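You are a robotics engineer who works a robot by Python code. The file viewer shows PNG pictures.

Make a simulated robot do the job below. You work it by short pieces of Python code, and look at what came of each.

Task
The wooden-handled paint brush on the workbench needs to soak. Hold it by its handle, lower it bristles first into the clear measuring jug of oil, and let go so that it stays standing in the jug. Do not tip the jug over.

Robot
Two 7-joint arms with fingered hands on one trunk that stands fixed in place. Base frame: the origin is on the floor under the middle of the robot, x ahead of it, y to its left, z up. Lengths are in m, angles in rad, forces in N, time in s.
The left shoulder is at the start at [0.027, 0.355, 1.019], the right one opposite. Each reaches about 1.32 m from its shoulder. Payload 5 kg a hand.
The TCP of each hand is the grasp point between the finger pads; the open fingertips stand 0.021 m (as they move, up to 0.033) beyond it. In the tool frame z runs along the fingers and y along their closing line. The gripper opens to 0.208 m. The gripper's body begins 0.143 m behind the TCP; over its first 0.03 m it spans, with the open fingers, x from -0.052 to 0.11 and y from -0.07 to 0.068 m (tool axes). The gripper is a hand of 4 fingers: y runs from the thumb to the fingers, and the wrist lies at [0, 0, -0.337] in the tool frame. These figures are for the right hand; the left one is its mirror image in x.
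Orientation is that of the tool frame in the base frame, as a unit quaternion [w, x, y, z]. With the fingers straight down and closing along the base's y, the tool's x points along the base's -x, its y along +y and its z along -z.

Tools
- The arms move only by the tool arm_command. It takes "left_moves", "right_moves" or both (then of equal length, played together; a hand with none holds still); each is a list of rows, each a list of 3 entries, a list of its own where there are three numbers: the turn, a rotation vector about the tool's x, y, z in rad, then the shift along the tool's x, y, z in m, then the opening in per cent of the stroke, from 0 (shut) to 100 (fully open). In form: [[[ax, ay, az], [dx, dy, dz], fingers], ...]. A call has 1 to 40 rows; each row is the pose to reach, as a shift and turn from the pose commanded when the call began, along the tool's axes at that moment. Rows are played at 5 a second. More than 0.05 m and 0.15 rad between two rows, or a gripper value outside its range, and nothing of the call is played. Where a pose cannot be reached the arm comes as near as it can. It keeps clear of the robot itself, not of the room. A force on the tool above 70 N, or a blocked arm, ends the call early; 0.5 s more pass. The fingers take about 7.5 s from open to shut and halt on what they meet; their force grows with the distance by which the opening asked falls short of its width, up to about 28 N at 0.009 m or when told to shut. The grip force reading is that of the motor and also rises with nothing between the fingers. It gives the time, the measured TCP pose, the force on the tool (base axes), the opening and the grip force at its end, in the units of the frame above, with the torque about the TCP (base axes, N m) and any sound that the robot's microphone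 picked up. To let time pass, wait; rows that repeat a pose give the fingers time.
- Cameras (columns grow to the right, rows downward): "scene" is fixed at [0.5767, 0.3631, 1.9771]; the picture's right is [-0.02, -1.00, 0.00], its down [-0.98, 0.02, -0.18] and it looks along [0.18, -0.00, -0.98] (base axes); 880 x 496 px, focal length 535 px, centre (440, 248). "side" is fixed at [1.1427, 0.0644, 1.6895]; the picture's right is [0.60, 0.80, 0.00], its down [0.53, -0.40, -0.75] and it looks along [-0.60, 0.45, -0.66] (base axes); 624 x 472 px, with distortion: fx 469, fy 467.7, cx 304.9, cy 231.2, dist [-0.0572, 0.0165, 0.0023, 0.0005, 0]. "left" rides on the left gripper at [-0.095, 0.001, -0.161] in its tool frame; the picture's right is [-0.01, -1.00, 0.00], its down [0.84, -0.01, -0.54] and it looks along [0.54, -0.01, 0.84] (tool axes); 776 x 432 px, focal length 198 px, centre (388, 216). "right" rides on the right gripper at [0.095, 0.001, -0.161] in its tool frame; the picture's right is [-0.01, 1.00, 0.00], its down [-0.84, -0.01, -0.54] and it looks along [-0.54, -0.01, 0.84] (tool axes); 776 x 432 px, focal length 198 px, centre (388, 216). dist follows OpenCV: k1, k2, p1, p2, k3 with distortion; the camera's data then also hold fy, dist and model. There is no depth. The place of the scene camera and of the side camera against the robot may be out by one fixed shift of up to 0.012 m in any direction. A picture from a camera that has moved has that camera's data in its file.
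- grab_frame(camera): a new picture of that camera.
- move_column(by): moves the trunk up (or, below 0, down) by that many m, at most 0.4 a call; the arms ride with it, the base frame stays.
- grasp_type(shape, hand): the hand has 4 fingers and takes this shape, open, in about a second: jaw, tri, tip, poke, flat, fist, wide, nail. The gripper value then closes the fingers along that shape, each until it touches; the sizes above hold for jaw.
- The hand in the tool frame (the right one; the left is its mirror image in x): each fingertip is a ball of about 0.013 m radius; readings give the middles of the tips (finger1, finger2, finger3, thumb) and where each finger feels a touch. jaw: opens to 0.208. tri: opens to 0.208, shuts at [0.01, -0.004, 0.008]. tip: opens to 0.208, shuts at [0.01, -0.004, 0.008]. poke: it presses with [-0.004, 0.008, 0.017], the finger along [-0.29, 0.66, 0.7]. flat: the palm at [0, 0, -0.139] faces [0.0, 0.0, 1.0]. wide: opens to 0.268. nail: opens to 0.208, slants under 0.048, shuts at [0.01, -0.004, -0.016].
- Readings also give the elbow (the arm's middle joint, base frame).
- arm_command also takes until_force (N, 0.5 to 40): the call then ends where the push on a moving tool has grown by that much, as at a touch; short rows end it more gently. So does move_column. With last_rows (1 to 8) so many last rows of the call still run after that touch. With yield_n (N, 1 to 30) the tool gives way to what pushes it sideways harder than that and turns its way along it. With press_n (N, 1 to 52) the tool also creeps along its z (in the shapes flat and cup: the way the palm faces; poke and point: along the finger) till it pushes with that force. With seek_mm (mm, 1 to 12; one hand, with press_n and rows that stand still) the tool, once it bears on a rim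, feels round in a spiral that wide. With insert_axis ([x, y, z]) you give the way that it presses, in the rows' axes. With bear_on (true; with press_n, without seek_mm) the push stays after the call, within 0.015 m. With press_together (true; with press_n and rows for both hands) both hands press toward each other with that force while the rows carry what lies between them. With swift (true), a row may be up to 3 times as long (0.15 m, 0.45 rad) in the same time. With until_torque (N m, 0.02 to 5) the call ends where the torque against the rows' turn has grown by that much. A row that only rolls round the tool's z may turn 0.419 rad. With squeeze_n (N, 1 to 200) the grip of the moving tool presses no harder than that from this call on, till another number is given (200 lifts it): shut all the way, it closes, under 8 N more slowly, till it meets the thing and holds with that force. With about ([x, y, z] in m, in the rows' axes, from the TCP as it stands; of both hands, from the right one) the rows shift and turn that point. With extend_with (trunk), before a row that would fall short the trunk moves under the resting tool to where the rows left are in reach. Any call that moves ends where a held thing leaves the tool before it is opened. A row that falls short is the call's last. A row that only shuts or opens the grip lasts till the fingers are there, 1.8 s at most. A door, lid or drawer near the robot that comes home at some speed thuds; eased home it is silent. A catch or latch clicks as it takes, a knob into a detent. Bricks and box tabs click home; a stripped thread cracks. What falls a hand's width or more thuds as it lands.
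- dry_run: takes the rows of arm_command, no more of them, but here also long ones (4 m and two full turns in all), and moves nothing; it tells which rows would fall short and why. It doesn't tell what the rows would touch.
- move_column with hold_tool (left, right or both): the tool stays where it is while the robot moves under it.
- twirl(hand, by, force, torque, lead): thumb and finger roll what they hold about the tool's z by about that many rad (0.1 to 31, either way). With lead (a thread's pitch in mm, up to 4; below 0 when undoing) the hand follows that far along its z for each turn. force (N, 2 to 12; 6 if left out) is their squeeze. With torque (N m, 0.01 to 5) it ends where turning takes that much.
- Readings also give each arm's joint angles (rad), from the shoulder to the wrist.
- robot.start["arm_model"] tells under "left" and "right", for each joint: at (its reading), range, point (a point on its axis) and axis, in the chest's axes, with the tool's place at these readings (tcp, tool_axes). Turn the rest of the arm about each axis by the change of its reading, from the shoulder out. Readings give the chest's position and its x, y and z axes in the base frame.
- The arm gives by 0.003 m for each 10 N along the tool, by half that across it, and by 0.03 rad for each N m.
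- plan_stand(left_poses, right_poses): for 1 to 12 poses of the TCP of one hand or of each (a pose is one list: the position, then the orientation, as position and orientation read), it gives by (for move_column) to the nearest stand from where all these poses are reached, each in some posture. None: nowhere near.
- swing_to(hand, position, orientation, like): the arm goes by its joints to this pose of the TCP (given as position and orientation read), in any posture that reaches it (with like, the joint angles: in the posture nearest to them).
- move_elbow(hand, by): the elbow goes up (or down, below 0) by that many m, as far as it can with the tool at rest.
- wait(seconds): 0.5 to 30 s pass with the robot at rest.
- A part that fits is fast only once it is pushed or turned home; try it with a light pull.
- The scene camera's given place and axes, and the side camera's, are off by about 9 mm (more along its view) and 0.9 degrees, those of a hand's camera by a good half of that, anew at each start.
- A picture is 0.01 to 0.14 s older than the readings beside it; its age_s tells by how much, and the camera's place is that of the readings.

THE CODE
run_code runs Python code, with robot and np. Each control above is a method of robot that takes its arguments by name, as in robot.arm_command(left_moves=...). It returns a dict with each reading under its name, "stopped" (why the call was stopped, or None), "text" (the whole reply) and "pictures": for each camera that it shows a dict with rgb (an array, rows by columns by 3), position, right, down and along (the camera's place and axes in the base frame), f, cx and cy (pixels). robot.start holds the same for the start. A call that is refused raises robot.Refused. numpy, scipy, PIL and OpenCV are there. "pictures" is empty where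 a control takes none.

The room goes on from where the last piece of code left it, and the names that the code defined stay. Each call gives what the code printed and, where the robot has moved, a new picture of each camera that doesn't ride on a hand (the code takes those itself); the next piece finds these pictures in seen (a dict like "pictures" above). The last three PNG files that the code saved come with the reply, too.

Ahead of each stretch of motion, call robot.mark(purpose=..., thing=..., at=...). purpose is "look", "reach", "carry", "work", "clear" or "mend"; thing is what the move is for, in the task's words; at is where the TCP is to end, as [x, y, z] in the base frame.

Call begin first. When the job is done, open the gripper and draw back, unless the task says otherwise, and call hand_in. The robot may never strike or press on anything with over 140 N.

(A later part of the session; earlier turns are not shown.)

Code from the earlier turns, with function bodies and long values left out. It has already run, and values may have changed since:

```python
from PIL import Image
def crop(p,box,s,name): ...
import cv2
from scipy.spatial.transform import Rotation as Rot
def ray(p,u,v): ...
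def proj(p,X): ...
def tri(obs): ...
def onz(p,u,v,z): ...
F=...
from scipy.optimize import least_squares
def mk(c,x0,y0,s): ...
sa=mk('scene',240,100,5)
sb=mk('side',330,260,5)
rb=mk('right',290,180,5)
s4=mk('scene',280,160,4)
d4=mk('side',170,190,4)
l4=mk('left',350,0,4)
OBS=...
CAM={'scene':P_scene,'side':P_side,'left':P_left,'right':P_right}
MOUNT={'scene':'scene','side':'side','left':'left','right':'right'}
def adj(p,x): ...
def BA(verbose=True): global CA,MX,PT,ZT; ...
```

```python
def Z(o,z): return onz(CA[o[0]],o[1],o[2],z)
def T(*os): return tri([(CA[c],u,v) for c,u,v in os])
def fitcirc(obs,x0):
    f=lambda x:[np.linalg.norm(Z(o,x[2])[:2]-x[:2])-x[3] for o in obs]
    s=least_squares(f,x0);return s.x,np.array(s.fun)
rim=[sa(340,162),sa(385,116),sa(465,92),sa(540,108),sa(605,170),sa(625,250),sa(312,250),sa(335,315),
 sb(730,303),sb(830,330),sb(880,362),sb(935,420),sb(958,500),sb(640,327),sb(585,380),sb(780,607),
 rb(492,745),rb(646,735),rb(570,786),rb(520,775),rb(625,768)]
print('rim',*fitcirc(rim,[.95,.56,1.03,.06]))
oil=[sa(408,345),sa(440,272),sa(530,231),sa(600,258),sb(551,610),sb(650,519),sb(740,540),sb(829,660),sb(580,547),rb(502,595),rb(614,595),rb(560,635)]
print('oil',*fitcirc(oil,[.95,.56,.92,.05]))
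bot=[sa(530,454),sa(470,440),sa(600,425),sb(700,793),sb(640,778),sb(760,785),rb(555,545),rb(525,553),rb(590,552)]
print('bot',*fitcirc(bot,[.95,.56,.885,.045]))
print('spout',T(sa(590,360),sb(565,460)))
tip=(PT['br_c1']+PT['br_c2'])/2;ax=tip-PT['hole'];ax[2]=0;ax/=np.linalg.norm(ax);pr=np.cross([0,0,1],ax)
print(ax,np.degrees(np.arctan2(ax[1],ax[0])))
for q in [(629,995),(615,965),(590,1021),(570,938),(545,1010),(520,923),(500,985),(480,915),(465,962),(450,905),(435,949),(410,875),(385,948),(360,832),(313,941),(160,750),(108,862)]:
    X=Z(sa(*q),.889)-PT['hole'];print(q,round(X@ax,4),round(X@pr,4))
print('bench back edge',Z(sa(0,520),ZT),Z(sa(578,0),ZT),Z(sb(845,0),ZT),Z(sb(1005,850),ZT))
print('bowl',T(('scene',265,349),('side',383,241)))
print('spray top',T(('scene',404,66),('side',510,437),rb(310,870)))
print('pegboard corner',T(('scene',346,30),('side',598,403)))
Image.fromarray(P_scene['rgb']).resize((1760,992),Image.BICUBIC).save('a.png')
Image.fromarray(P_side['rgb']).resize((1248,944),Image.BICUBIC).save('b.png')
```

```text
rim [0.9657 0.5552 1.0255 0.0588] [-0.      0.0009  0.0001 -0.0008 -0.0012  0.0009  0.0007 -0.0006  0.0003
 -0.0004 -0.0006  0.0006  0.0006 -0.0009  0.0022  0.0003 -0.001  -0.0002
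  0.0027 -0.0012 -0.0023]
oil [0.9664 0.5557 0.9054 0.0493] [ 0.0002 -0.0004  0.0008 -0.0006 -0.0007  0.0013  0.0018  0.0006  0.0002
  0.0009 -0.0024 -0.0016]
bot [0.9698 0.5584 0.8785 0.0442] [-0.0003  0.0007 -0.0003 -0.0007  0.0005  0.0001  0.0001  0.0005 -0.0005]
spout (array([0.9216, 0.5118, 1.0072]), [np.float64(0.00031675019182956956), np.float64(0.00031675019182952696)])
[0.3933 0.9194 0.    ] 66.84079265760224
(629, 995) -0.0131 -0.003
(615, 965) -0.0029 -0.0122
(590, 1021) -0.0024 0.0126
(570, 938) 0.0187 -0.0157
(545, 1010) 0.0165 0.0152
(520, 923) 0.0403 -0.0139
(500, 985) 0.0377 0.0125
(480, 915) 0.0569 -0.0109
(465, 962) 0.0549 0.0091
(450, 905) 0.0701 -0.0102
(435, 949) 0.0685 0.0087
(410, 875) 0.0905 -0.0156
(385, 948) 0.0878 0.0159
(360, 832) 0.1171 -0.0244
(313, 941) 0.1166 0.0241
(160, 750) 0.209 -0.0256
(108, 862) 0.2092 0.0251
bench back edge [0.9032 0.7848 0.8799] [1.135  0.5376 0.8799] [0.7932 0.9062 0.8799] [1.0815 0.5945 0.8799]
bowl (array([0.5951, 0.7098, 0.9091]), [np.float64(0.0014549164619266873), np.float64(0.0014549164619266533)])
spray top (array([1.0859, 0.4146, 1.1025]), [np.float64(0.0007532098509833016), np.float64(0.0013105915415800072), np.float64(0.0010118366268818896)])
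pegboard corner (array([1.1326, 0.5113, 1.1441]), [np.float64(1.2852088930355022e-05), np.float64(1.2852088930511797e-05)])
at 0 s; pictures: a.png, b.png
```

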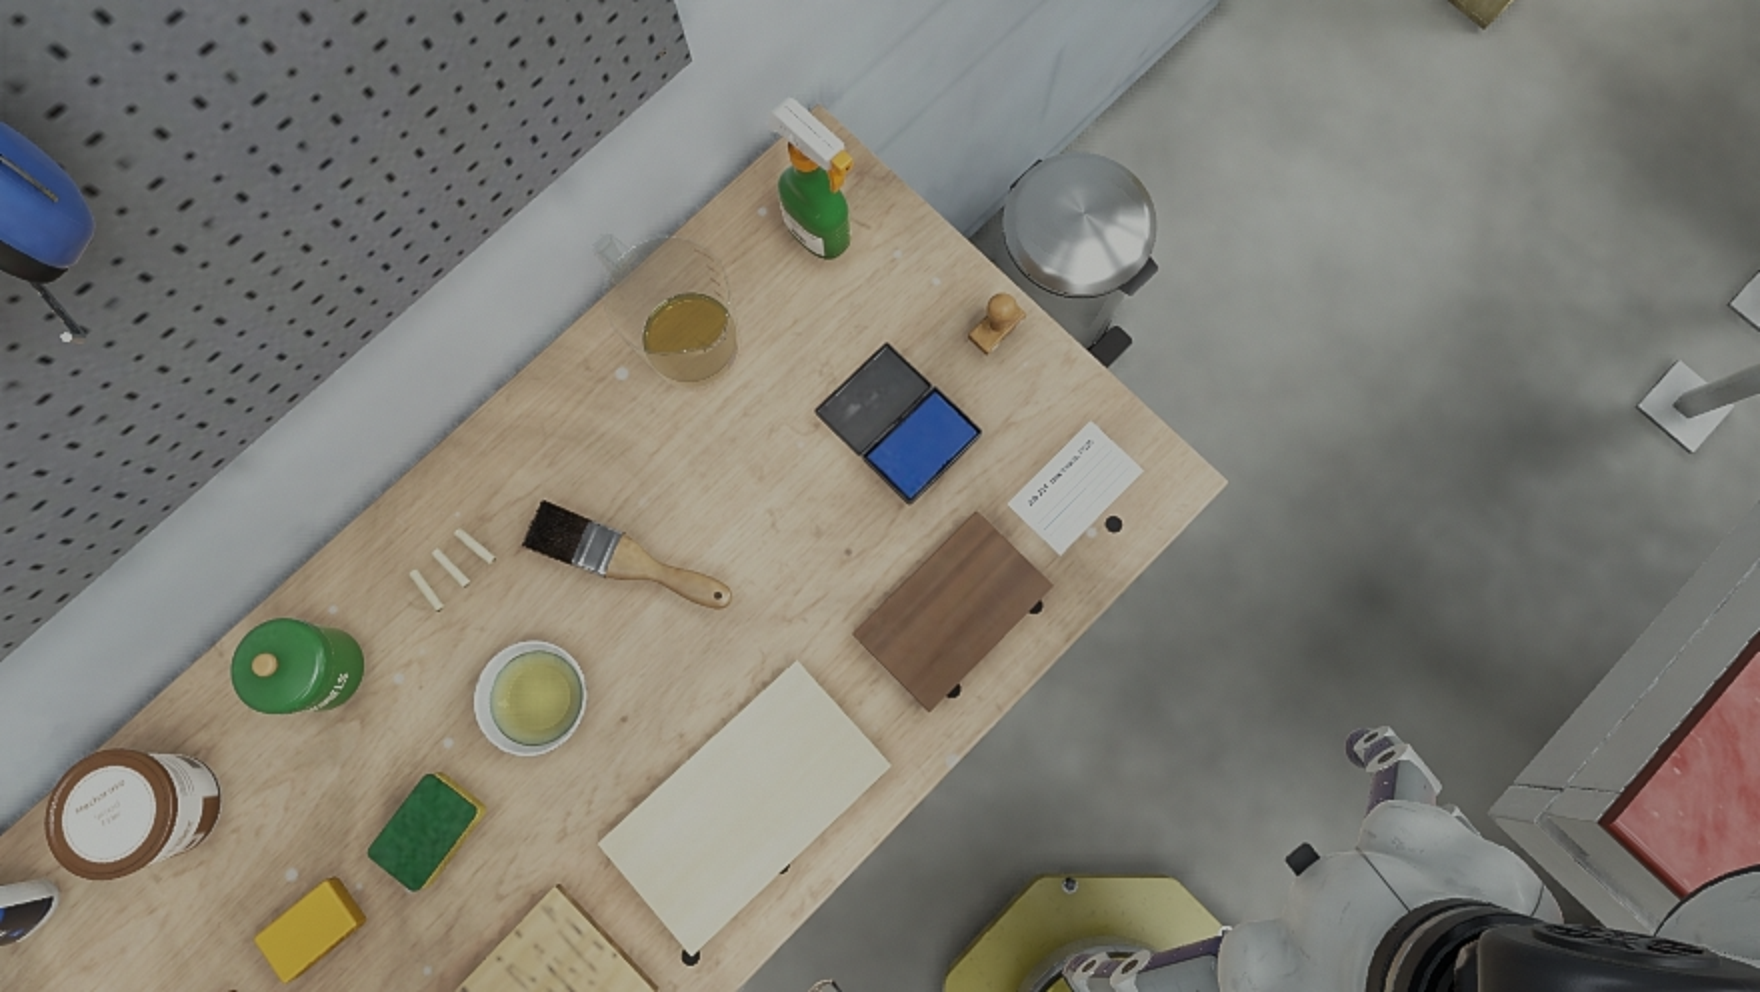

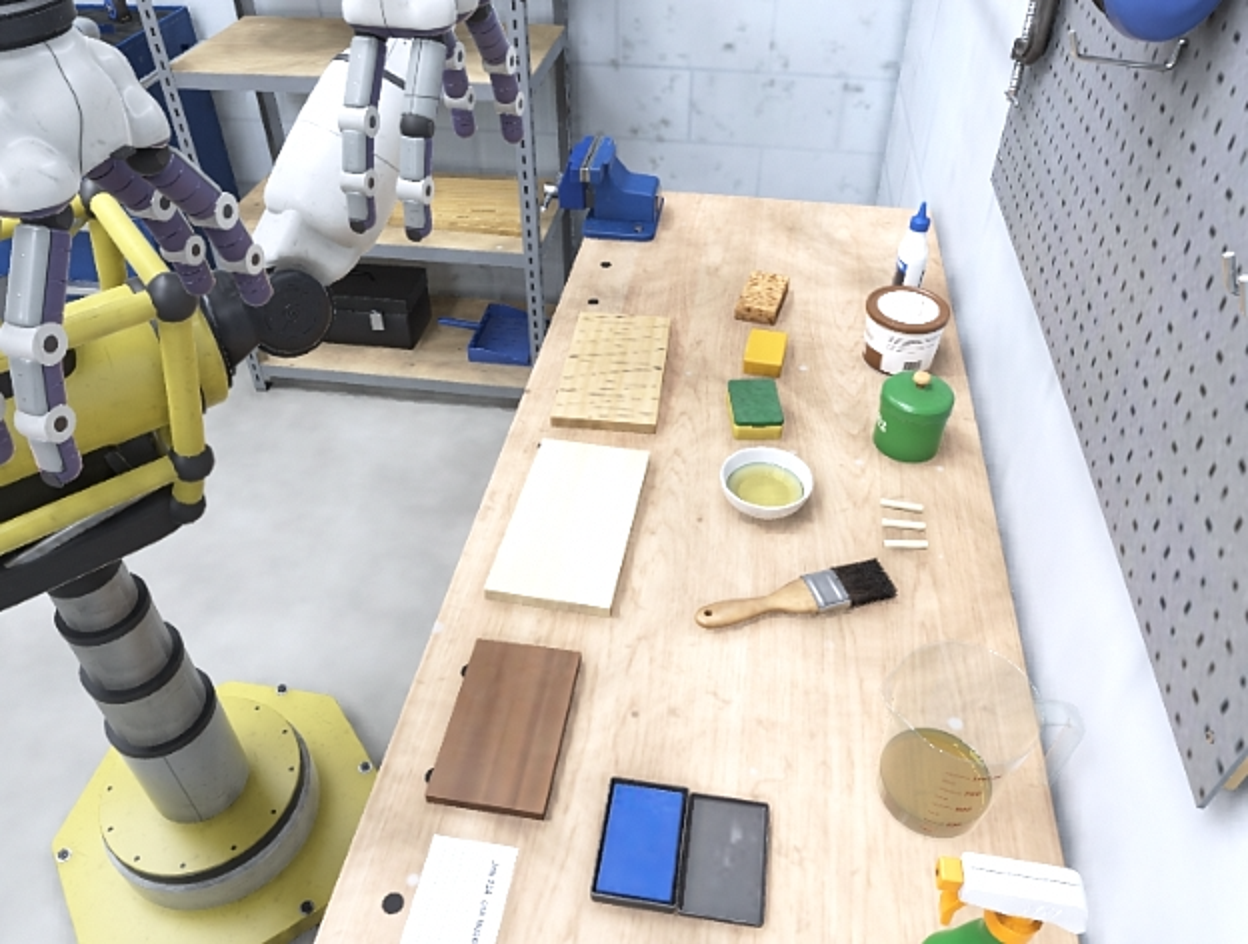

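```python
from scipy.spatial.transform import Slerp
def Rq(q): return Rot.from_quat([q[1],q[2],q[3],q[0]])
def qR(R): q=R.as_quat();return [q[3],q[0],q[1],q[2]]
def pose(r): return np.array(r['left_position']),Rq(r['left_orientation'])
def rows(cur,path):
    p0,R0=cur
    return [[(R0.inv()*R).as_rotvec().tolist(),R0.inv().apply(p-p0).tolist(),float(g)] for p,R,g in path]
def Rtool(head,pitch):
    # head: heading of the bristles when flat; pitch: how far the bristles are turned down
    R0=Rot.from_matrix(np.array([[-1,0,0],[0,1,0],[0,0,-1.]]).T)
    return Rot.from_euler('z',head,degrees=True)*Rot.from_euler('y',pitch,degrees=True)*R0
cur=pose(robot.start)
G=PT['hole']+0.03*ax;G[2]=0.905
J=np.array([0.966,0.5557,0.884])
n=np.array([.73,.684,0])
for o in [('side',620,150),('side',592,18),('scene',20,142)]:
    a,d=ray(CA[o[0]],o[1],o[2]);print('hook',a+d*(1.177-a@n)/(d@n))
for hd in [160,175,200]:
    Rf=Rtool(hd,70);print(Rf.as_matrix())
    h=-np.array([np.cos(np.radians(hd)),np.sin(np.radians(hd)),0])
    Pf=J-0.018*h-Rf.apply([-0.18,0,0.016])
    path=[(G+[0,0,.08],Rtool(66.8,0),30),(G,Rtool(66.8,0),30),(G+[0,0,.1],Rtool(66.8,0),30)]
    for t in np.linspace(0,1,8)[1:]:
        path.append(((G+[0,0,.1])*(1-t)+t*(Pf+[0,0,.18]),Rtool(66.8+(hd-66.8)*t,70*t),30))
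    path.append((Pf,Rf,30))
    r=robot.dry_run(left_moves=rows(cur,path));print(hd,Pf,r['text'])
from PIL import ImageDraw
def overlay(p,ca,box,s,curves,name):
    im=Image.fromarray(p['rgb']).crop(box);im=im.resize((im.width*s,im.height*s),Image.BICUBIC);d=ImageDraw.Draw(im)
    for C in curves:
        for u,v in (proj(ca,C)-box[:2])*s: d.ellipse([u-1.5,v-1.5,u+1.5,v+1.5],fill=(255,0,0))
    im.save(name)
th=np.linspace(0,2*np.pi,40)
circ=lambda x,y,z,r:np.stack([x+r*np.cos(th),y+r*np.sin(th),z+0*th],1)
cs=[circ(.9657,.5552,1.0255,.0588),circ(.966,.5555,.88,.048)]
overlay(P_scene,CA['scene'],(285,105,385,205),9,cs,'a.png');overlay(P_side,CA['side'],(425,305,555,430),8,cs,'b.png');overlay(P_right,CA['right'],(370,275,440,350),12,cs,'c.png')
```

```text
hook [0.9842 0.6704 1.3701]
hook [0.8265 0.8387 1.4603]
hook [0.8286 0.8365 1.4066]
[[ 0.3214 -0.342   0.883 ]
 [-0.117  -0.9397 -0.3214]
 [ 0.9397  0.     -0.342 ]]
160 [0.9928 0.5459 1.0586] every row is in reach
left fingertips at the last pose, as now bent (base frame): [[0.95, 0.439, 1.028], [0.969, 0.432, 1.082], [1.049, 0.652, 1.083], [1.03, 0.659, 1.028]]
[[ 0.3407 -0.0872  0.9361]
 [-0.0298 -0.9962 -0.0819]
 [ 0.9397 -0.     -0.342 ]]
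175 [0.9944 0.5532 1.0586] every row is in reach
left fingertips at the last pose, as now bent (base frame): [[0.981, 0.439, 1.028], [1.001, 0.437, 1.082], [1.021, 0.67, 1.083], [1.002, 0.672, 1.028]]
[[ 0.3214  0.342   0.883 ]
 [ 0.117  -0.9397  0.3214]
 [ 0.9397  0.     -0.342 ]]
200 [0.9928 0.5655 1.0586] every row is in reach
left fingertips at the last pose, as now bent (base frame): [[1.03, 0.457, 1.028], [1.049, 0.464, 1.082], [0.969, 0.683, 1.083], [0.95, 0.677, 1.028]]
at 0 s; pictures: scene, side, a.png, b.png, c.png
```

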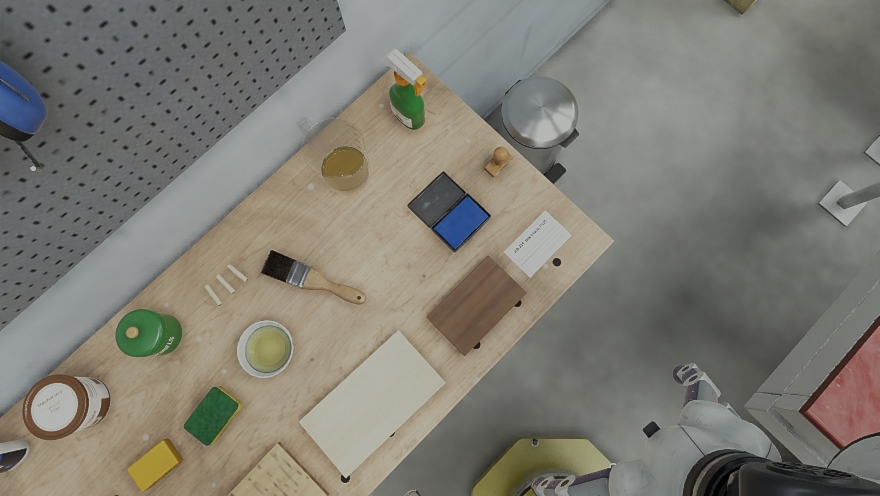

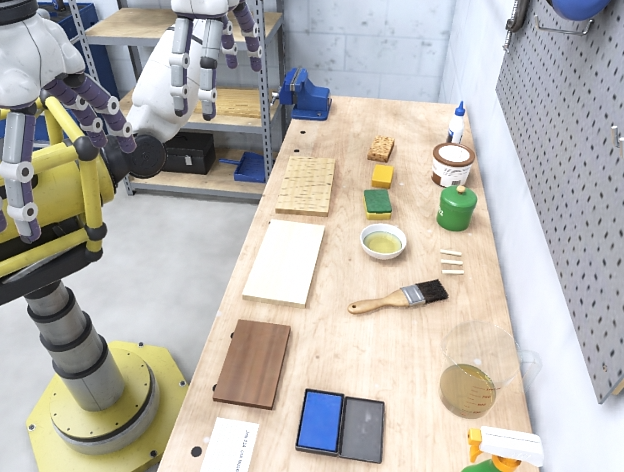

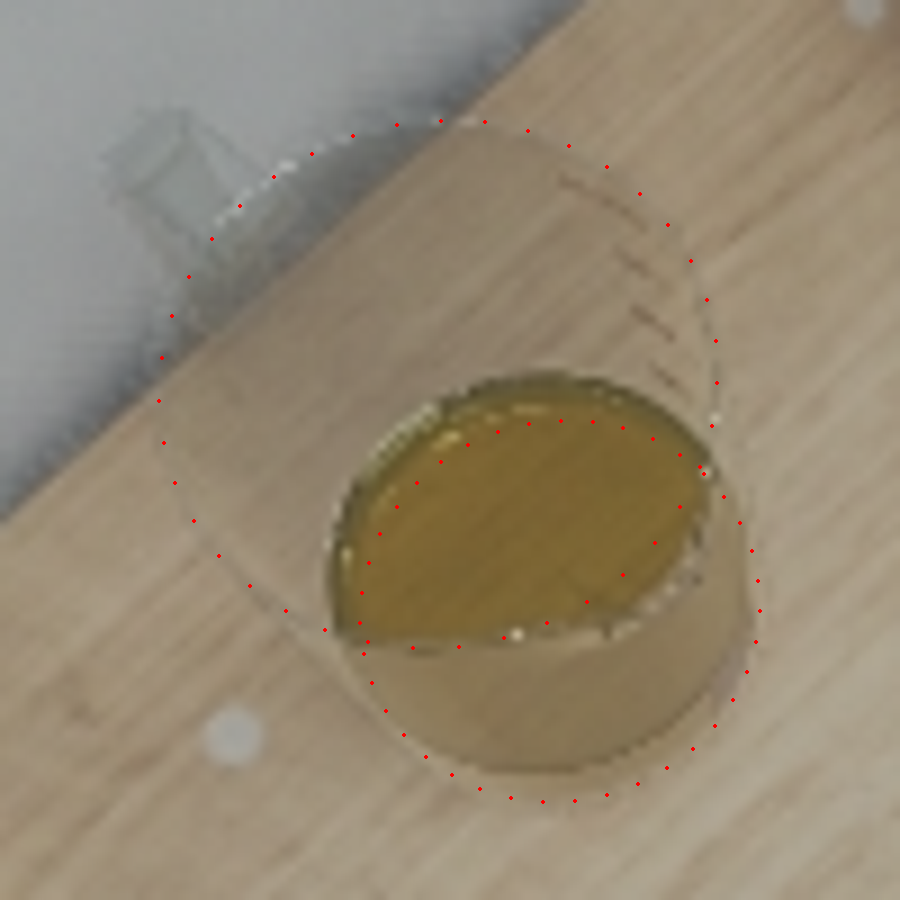

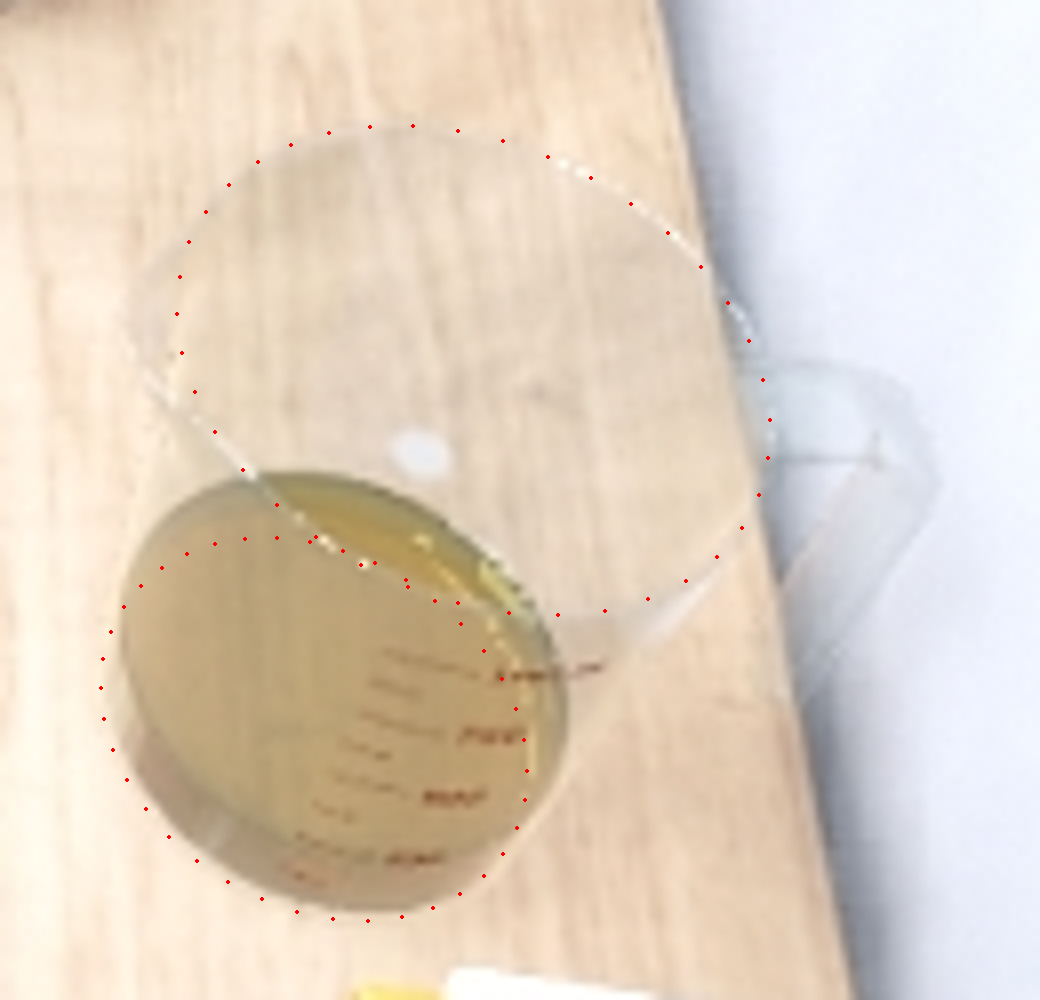

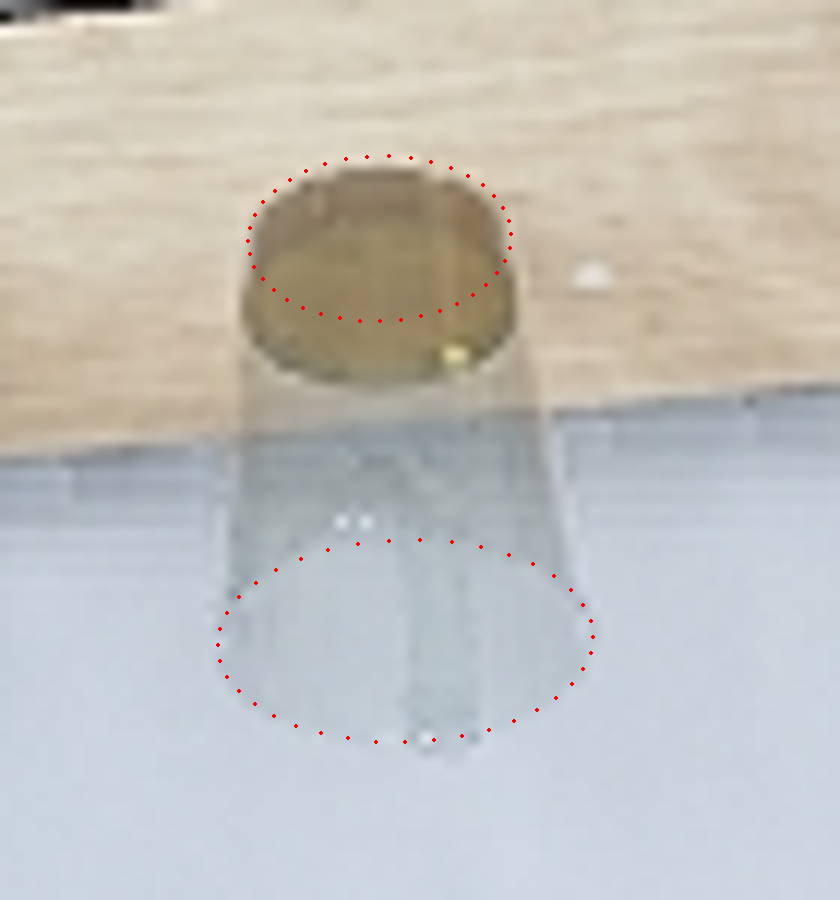

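```python
def ease(t): return t*t*(3-2*t)
def line(a,b,g0,g1,N,e=ease):
    sl=Slerp([0,1],Rot.concatenate([a[1],b[1]]))
    return [(a[0]+(b[0]-a[0])*e(t),sl(e(t)),g0+(g1-g0)*t) for t in np.arange(1,N+1)/N]
def show(r):
    print('\n'.join(l for l in r['text'].split('\n') if not l.startswith('right')))
H=(np.array([G[0],G[1],0.975]),Rtool(66.8,0))
robot.mark(purpose='reach',thing='paint brush handle',at=H[0].tolist())
r=robot.arm_command(left_moves=rows(cur,line(cur,H,100,30,26)));cur=H;show(r)
L1=robot.grab_frame(camera='left')['pictures']['left']
crop(L1,(0,0,776,432),2,'a.png')
```

```text
time: 5.7
left_position: [0.706, 0.5568, 0.9739]
left_orientation: [0.0, -0.55, 0.835, -0.001]
left_force: [0.3, -0.5, 0.5]
left_torque: [0.04, -0.01, 0.01]
left_opening: 0.0591
left_grip_force: 0.0
left_shape: jaw
left_fingertips: [[-0.0292, 0.0399, 0.0071], [0.0286, 0.0394, 0.0072], [0.0289, -0.0399, 0.007], [-0.0292, -0.04, 0.0065]]
left_joint angles: [-0.513, 2.389, 0.548, 1.508, -0.881, 1.475, -0.061]
left_elbow: [0.2517, 0.6883, 1.3295]
left joints allow a turn about the tool's z of: [3.142, -3.142]
trunk travel left (down, up): [-0.398, 0.223]
chest position: [0.0067, 0.0005, 1.0193]
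chest axes: [[0.9996, 0.0, -0.027], [0.0, 1.0, 0.0], [0.027, 0.0, 0.9996]]
at 6 s; pictures: scene, side, a.png
```

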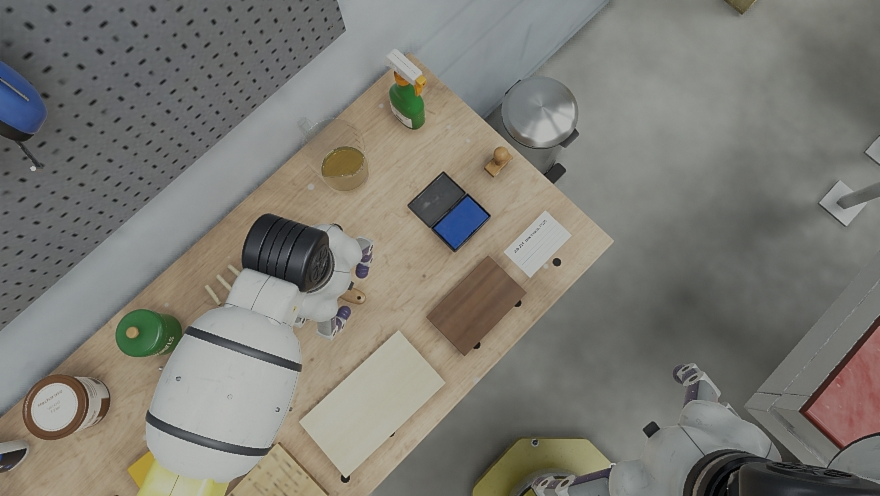

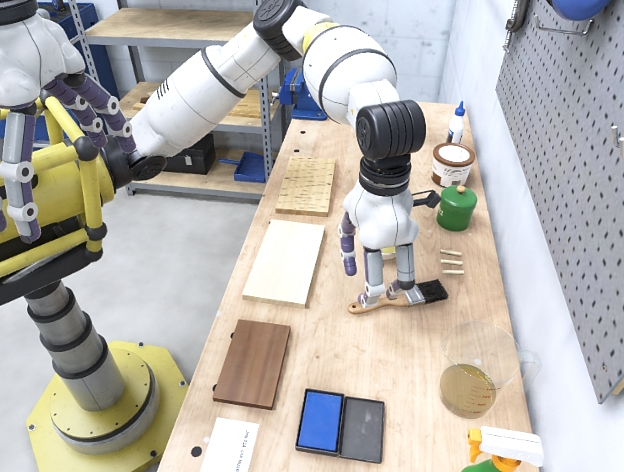

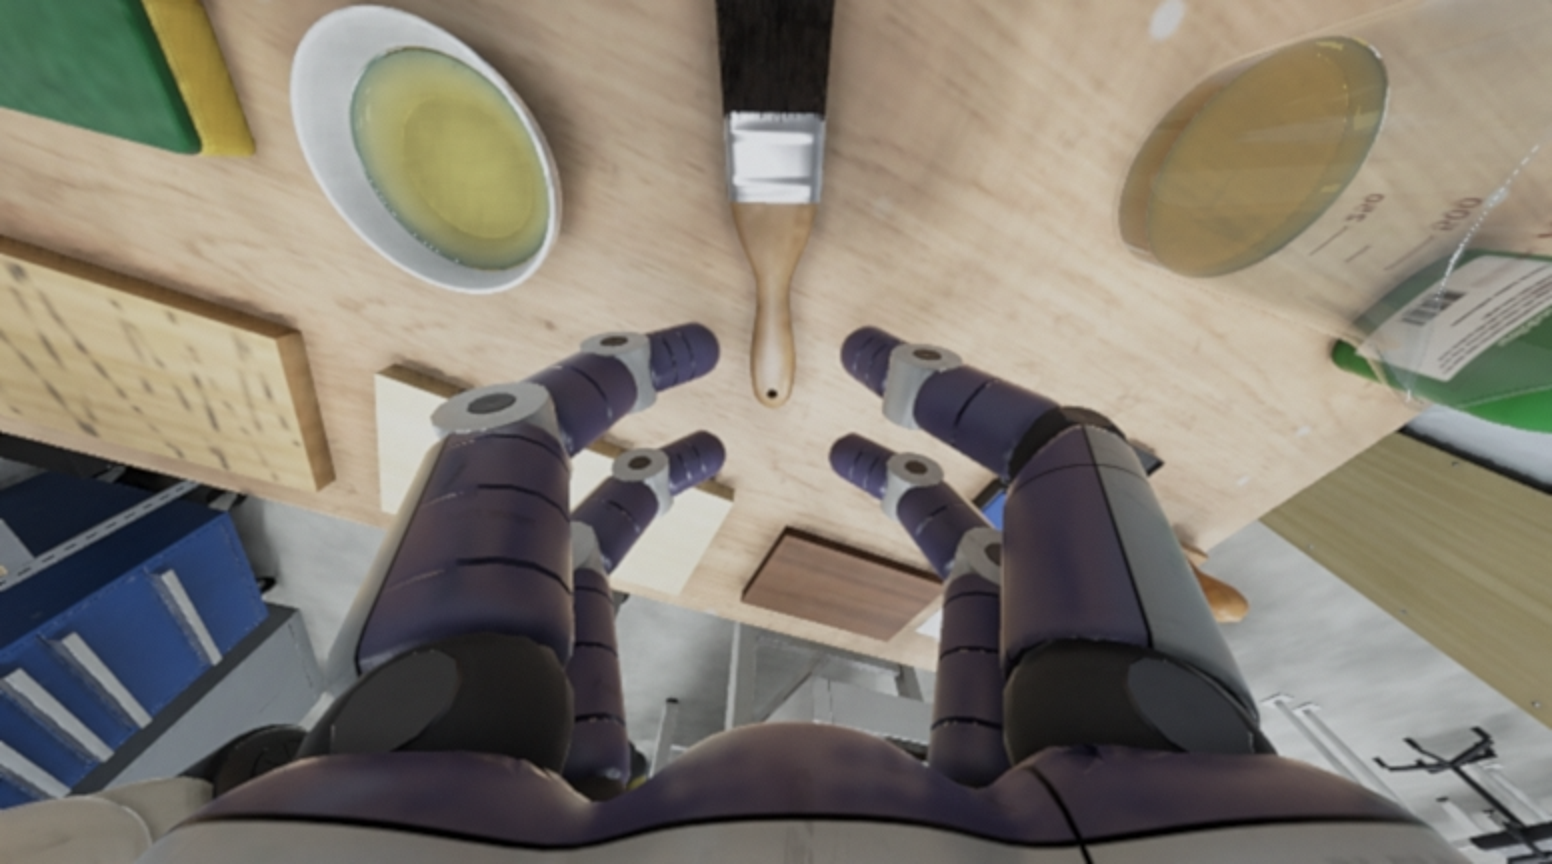

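```python
CAM['L1']=L1;MOUNT['L1']='left';l1=mk('L1',0,0,2)
for k,q in {'hole':(772,394),'fer1':(817,203),'fer2':(733,201),'fer3':(823,114),'fer4':(728,112),'T_spot':(1166,19),'T_knot2':(549,325),'W4':(376,375),'W1':(730,502),'B1':(783,534),'B2':(745,603),'B3':(887,640)}.items(): OBS[k].append(l1(*q))
BA()
p,R=pose(r);tips=p+R.apply(r['left_fingertips'])
print(proj(CA['L1'],tips)*2,proj(L1,tips)*2)
def ball(c,ca,rad=.013):
    d=c-ca['position'];d/=np.linalg.norm(d);a=np.cross(d,[1,0,0]);a/=np.linalg.norm(a);b=np.cross(d,a)
    return c+rad*(np.outer(np.cos(th),a)+np.outer(np.sin(th),b))
overlay(L1,CA['L1'],(280,40,500,270),5,[ball(t,CA['L1']) for t in tips],'a.png')
overlay(seen['side'],CA['side'],(320,220,460,330),8,[ball(t,CA['side']) for t in tips],'b.png')
overlay(seen['scene'],CA['scene'],(290,220,400,350),8,[ball(t,CA['scene']) for t in tips],'c.png')
```

```text
cost 40.81348467434621 zt 0.8788326411889085 0.0032801066017707193 sh [-0.0006 -0.0039 -0.0042] {'scene': array([ 0.0018, -0.    , -0.0074,  0.0086, -0.0053,  0.014 ]), 'side': array([-0.0016,  0.0067,  0.0107, -0.0039,  0.0019,  0.0124]), 'left': array([-0.0003,  0.0031, -0.0034, -0.0041,  0.0031, -0.0048]), 'right': array([ 0.0002, -0.0001,  0.0043,  0.004 ,  0.0008, -0.0046])} [0.0019 0.0021 0.0034]
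hole [0.6907 0.5277 0.8926] [0.3, 0.0, 0.4, 0.1]
br_c1 [0.7952 0.7088 0.8936] [0.1, 0.1, 0.4]
br_c2 [0.7489 0.7287 0.8937] [0.2, 0.2, 0.0]
fer1 [0.7577 0.6255 0.893 ] [0.4, 0.5, 0.4, 0.4]
fer2 [0.7152 0.6436 0.8926] [0.7, 0.3, 0.1, 0.4]
fer3 [0.7723 0.6602 0.8921] [0.4, 0.1, 0.1]
fer4 [0.7292 0.6783 0.8928] [0.6, 0.4, 0.4]
T_spot [0.9345 0.6338 0.8788] [0.4, 0.1, 0.4, 0.1]
T_spot2 [0.7926 0.6096 0.8788] [0.2, 0.2]
T_dog [0.7545 0.1169 0.8786] [0.3, 0.4, 0.5, 0.2]
T_spot3 [0.7467 0.1404 0.8786] [0.3, 0.3, 0.4, 0.1]
T_card1 [0.7236 0.1751 0.8792] [0.2, 0.4, 0.5, 0.3]
T_card2 [0.7793 0.2274 0.8791] [0.6, 0.5, 0.2, 0.3]
T_card3 [0.8112 0.0816 0.8789] [0.3, 0.2, 0.1]
T_card4 [0.8663 0.1334 0.8789] [0.3, 0.7]
T_corner [ 0.795  -0.0049  0.8787] [0.6, 0.3, 0.4]
T_knot [0.7334 0.3946 0.8787] [0.2, 0.1, 0.4]
T_knot2 [0.5697 0.6249 0.8788] [0.3, 0.4, 0.3, 0.0]
W1 [0.6226 0.4485 0.8951] [0.6, 0.4, 0.3, 1.2]
W2 [0.5183 0.3566 0.8944] [0.1, 0.2, 0.3, 0.3]
W3 [0.3463 0.5519 0.8944] [0.2, 0.4, 0.4]
W4 [0.4522 0.6426 0.8966] [0.6, 0.1, 0.1, 0.3]
B1 [0.6472 0.3914 0.8904] [0.6, 0.3, 0.5, 0.7, 1.1]
B2 [0.5694 0.3163 0.8913] [0.7, 0.2, 0.4, 0.4, 1.8]
B3 [0.6916 0.1859 0.8897] [0.1, 0.1, 0.4, 0.6, 0.2]
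B4 [0.7707 0.261  0.8916] [0.2, 0.1, 0.1]
[[691.3446 346.2169]
 [702.5924 449.5695]
 [850.3365 452.6452]
 [866.2187 350.0647]] [[689.9269 353.6066]
 [702.1032 457.6608]
 [852.2793 460.0807]
 [867.9937 356.5547]]
at 6 s; pictures: a.png, b.png, c.png
```

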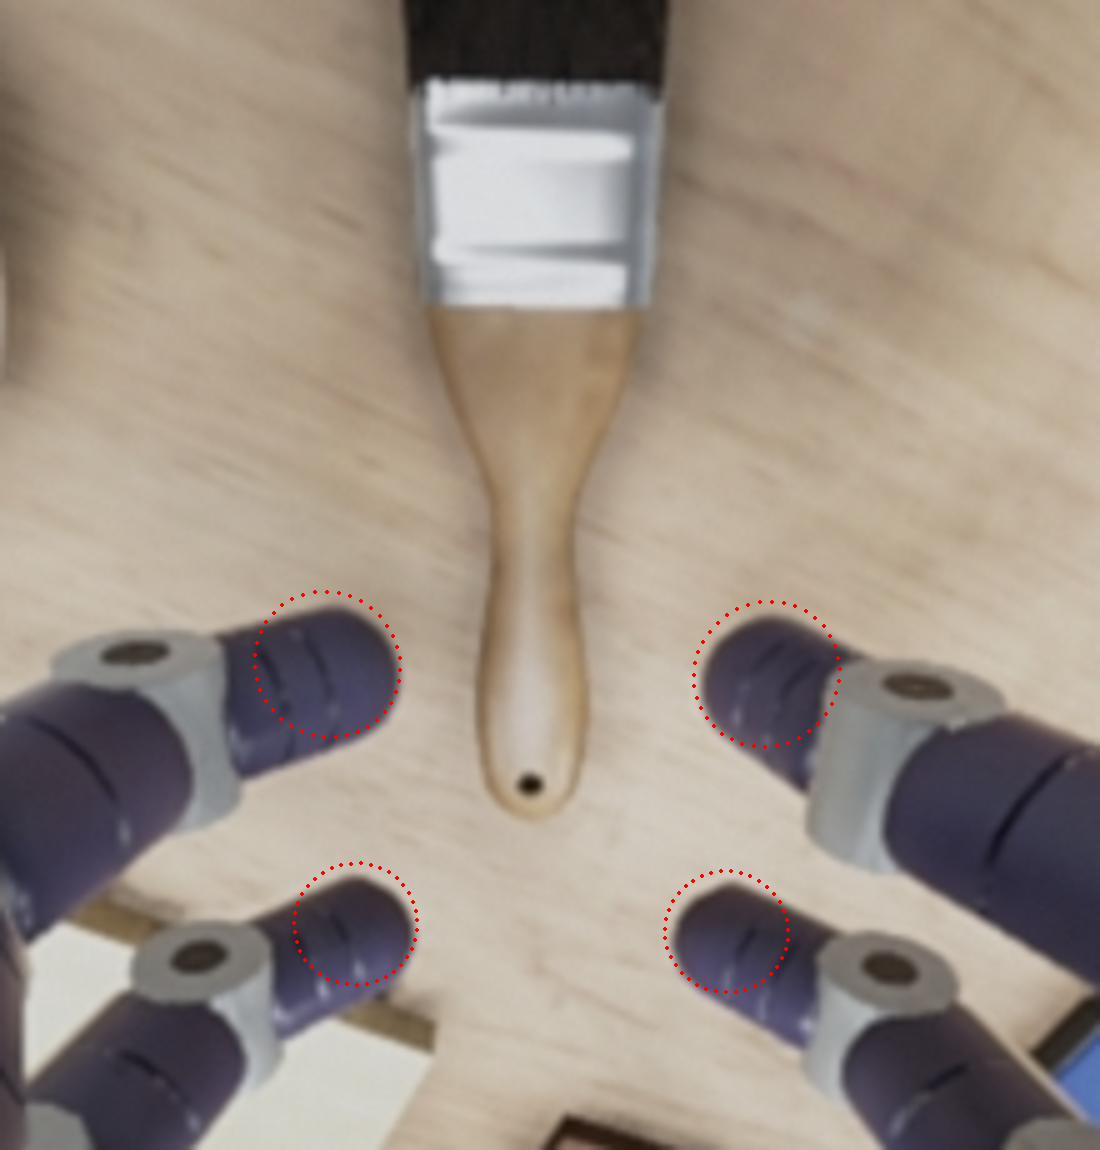

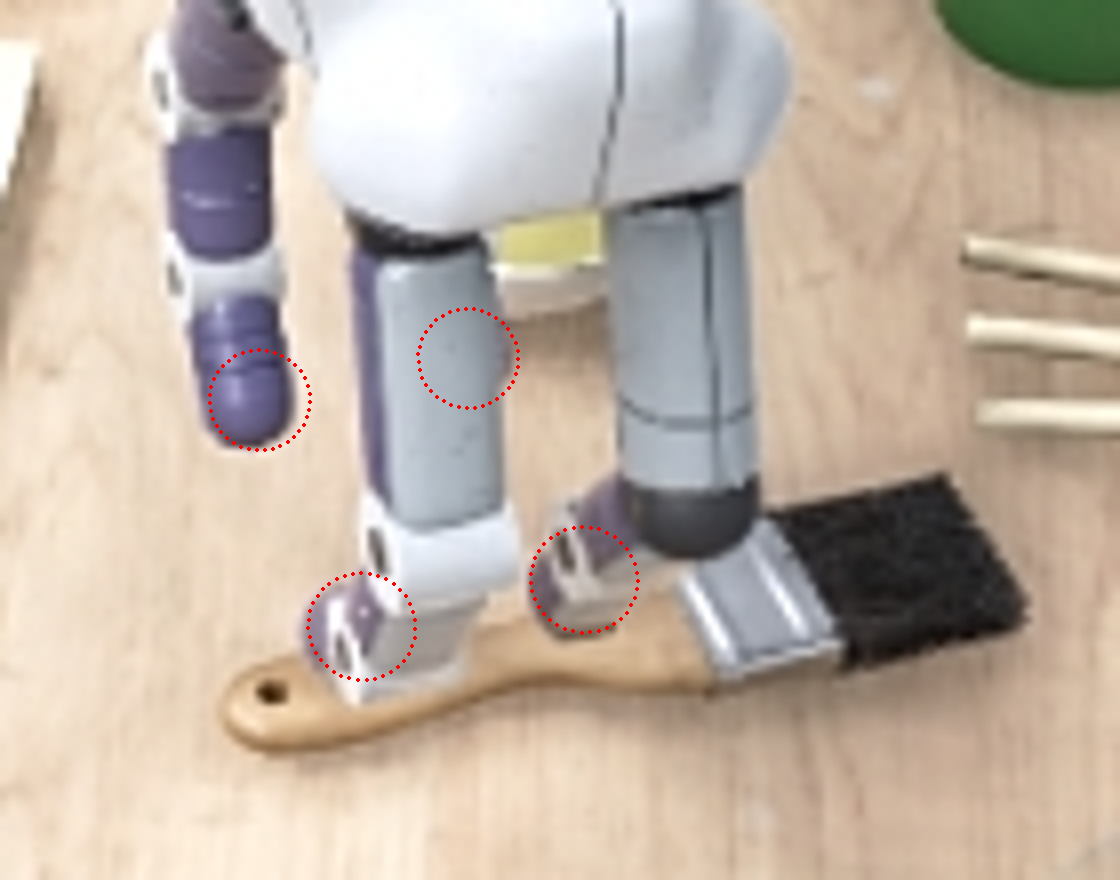

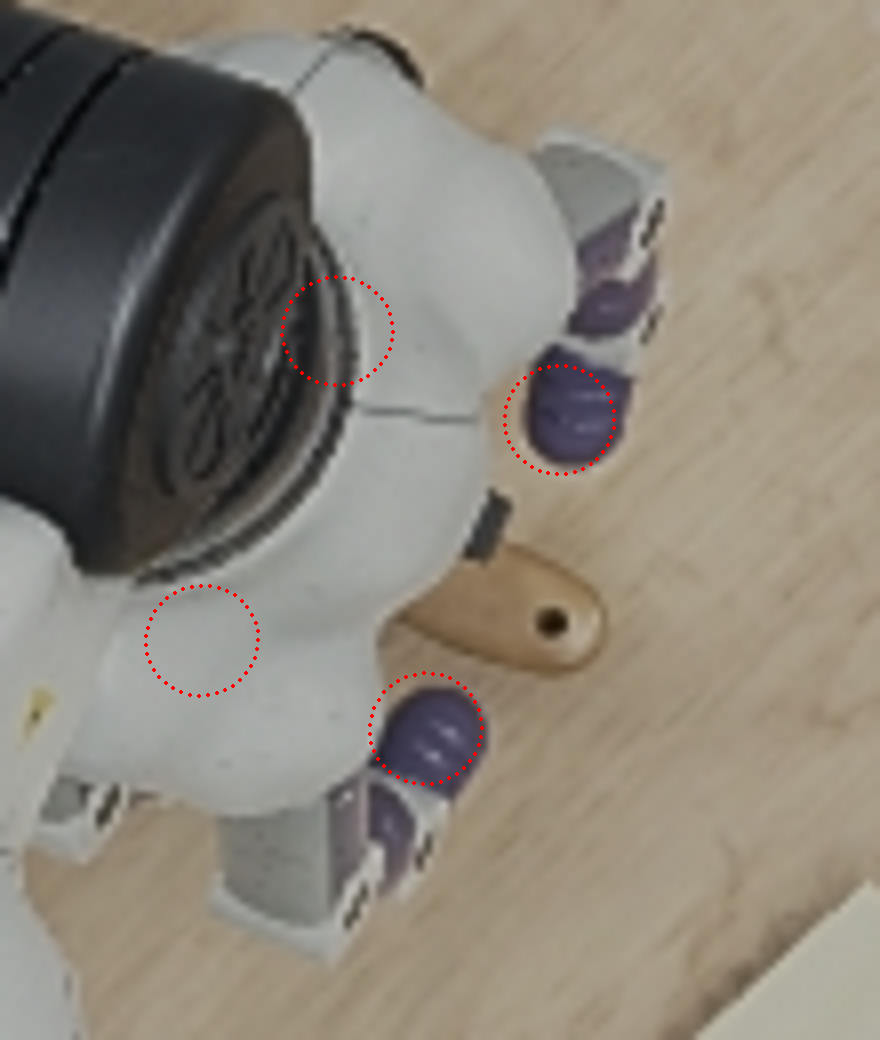

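```python
OFF=0.003*ax
G=PT['hole']+OFF+0.030*ax;G[2]=0.909
robot.mark(purpose='reach',thing='paint brush handle',at=[G[0],G[1],0.899])
A=(G.copy(),H[1])
r=robot.arm_command(left_moves=rows(cur,line(cur,A,30,24,6)));cur=A;show(r)
B=(G-[0,0,.018],H[1])
r=robot.arm_command(left_moves=rows(cur,line(cur,B,24,24,12,e=lambda t:t)),until_force=3);show(r)
L2=robot.grab_frame(camera='left')['pictures']['left']
crop(L2,(200,0,580,300),4,'a.png')
```

```text
time: 7.4
left_position: [0.7063, 0.5602, 0.9156]
left_orientation: [0.006, -0.55, 0.835, -0.008]
left_force: [1.3, 0.1, 12.7]
left_torque: [-0.23, -0.47, -0.01]
left_opening: 0.0508
left_grip_force: 0.2
left_shape: jaw
left_fingertips: [[-0.0286, 0.0384, 0.008], [0.0287, 0.0381, 0.0076], [0.0297, -0.0361, 0.0072], [-0.0287, -0.0366, 0.0079]]
left_touch: [-, -, [0.0372, -0.0341, 0.0224], [-0.0373, -0.0412, 0.0226]]
left_joint angles: [-0.541, 2.354, 0.513, 1.583, -0.923, 1.368, -0.037]
left_elbow: [0.2563, 0.7046, 1.3176]
left joints allow a turn about the tool's z of: [3.142, -3.142]
trunk travel left (down, up): [-0.398, 0.223]
chest position: [0.0063, 0.0002, 1.0194]
chest axes: [[0.9996, 0.0, -0.0265], [0.0, 1.0, 0.0004], [0.0265, -0.0004, 0.9996]]
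time: 8.3
left_position: [0.7057, 0.5602, 0.9179]
left_orientation: [0.005, -0.55, 0.835, -0.01]
left_force: [0.2, 0.2, 6.4]
left_torque: [-0.29, -0.18, -0.02]
left_opening: 0.0488
left_grip_force: 0.0
left_shape: jaw
left_fingertips: [[-0.0286, 0.0384, 0.008], [0.0287, 0.0381, 0.0076], [0.0289, -0.0391, 0.01], [-0.029, -0.038, 0.0086]]
left_touch: [-, -, [0.0281, -0.0381, 0.0242], -]
left_joint angles: [-0.538, 2.353, 0.513, 1.58, -0.918, 1.372, -0.042]
left_elbow: [0.2549, 0.706, 1.315]
left joints allow a turn about the tool's z of: [3.142, -3.142]
trunk travel left (down, up): [-0.397, 0.224]
chest position: [0.0065, 0.0003, 1.0192]
chest axes: [[0.9996, -0.0001, -0.0269], [0.0001, 1.0, 0.0002], [0.0269, -0.0002, 0.9996]]
stopped in row 2 (left hand): the force on the tool changed by as much as was asked; the commanded pose now lies on the row's line, as far along as the tool got
at 8 s; pictures: scene, side, a.png
```

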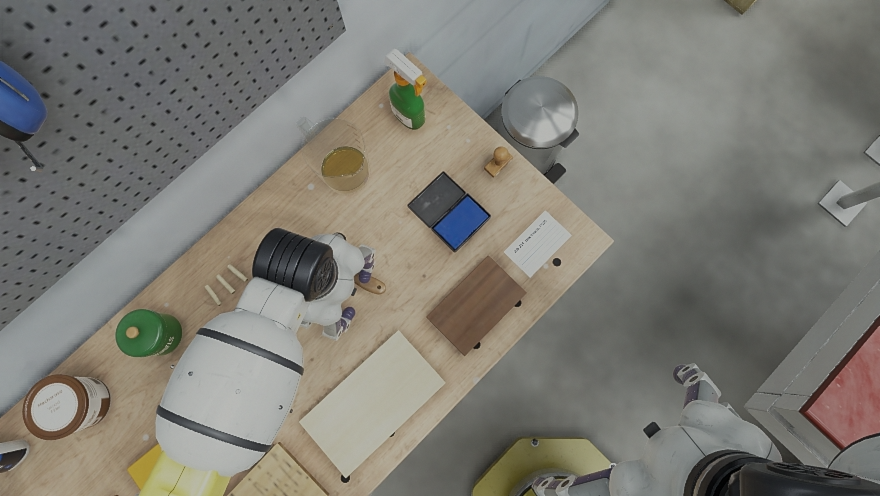

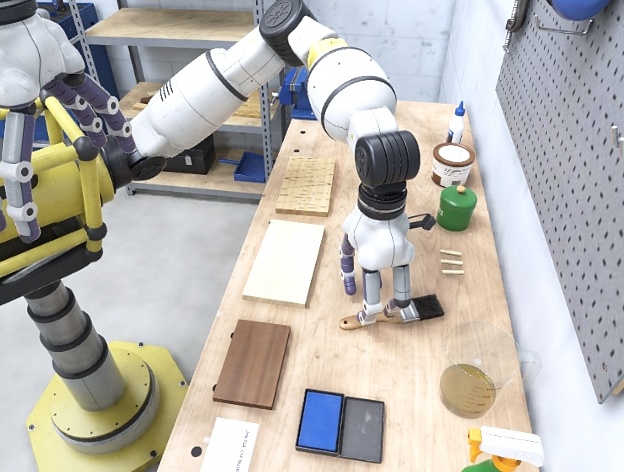

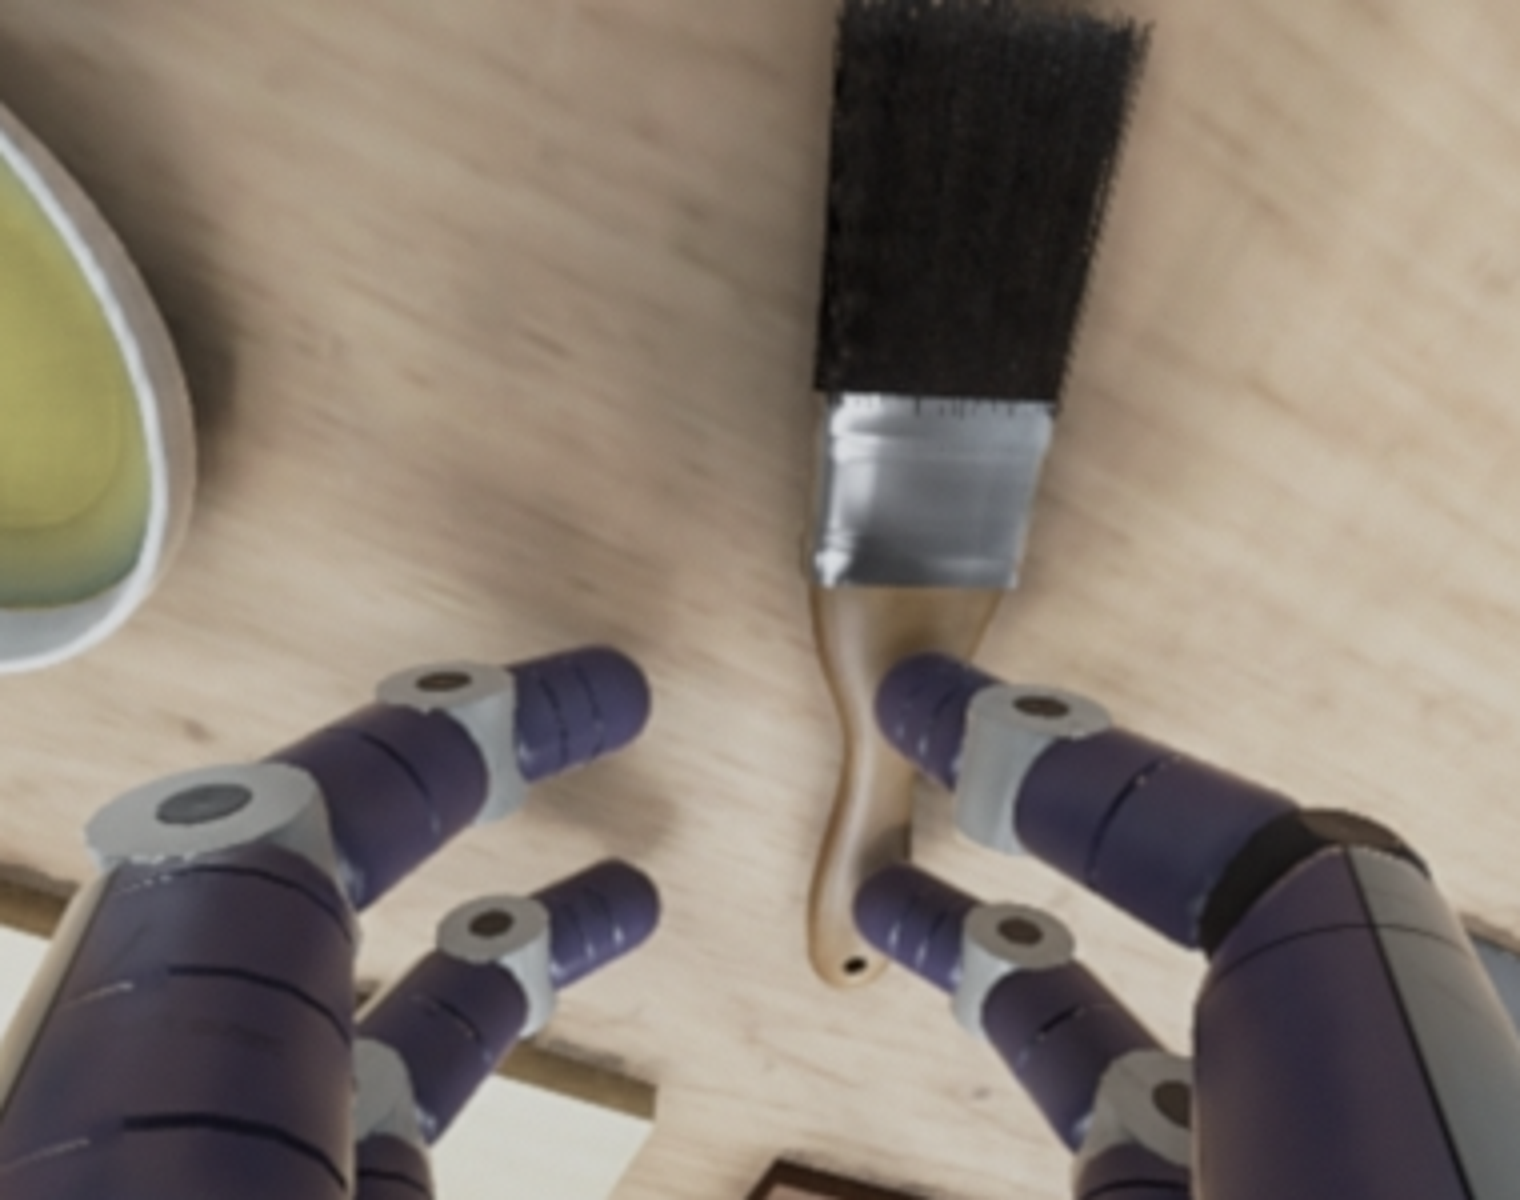

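```python
CA['L2']=adj(L2,MX['left']);l2=mk('L2',200,0,4)
for k,q in {'hole':(854,965),'fer1':(1020,588),'fer2':(812,584),'fer3':(1056,402),'fer4':(822,393),'c1':(1150,22),'c2':(840,0)}.items(): print(k,Z(l2(*q),.8926))
crop(seen['scene'],(300,220,420,340),8,'a.png');crop(seen['side'],(320,260,460,360),8,'b.png')
d=np.abs(seen['scene']['rgb'].astype(int)-P_scene['rgb']).sum(2);Image.fromarray(np.clip(d*2,0,255).astype('uint8')).save('c.png')
```

```text
hole [0.7105 0.4884 0.8926]
fer1 [0.7821 0.5823 0.8926]
fer2 [0.7374 0.6017 0.8926]
fer3 [0.7967 0.6169 0.8926]
fer4 [0.7522 0.6368 0.8926]
c1 [0.8217 0.6669 0.8926]
c2 [0.7737 0.689  0.8926]
at 8 s; pictures: a.png, b.png, c.png
```

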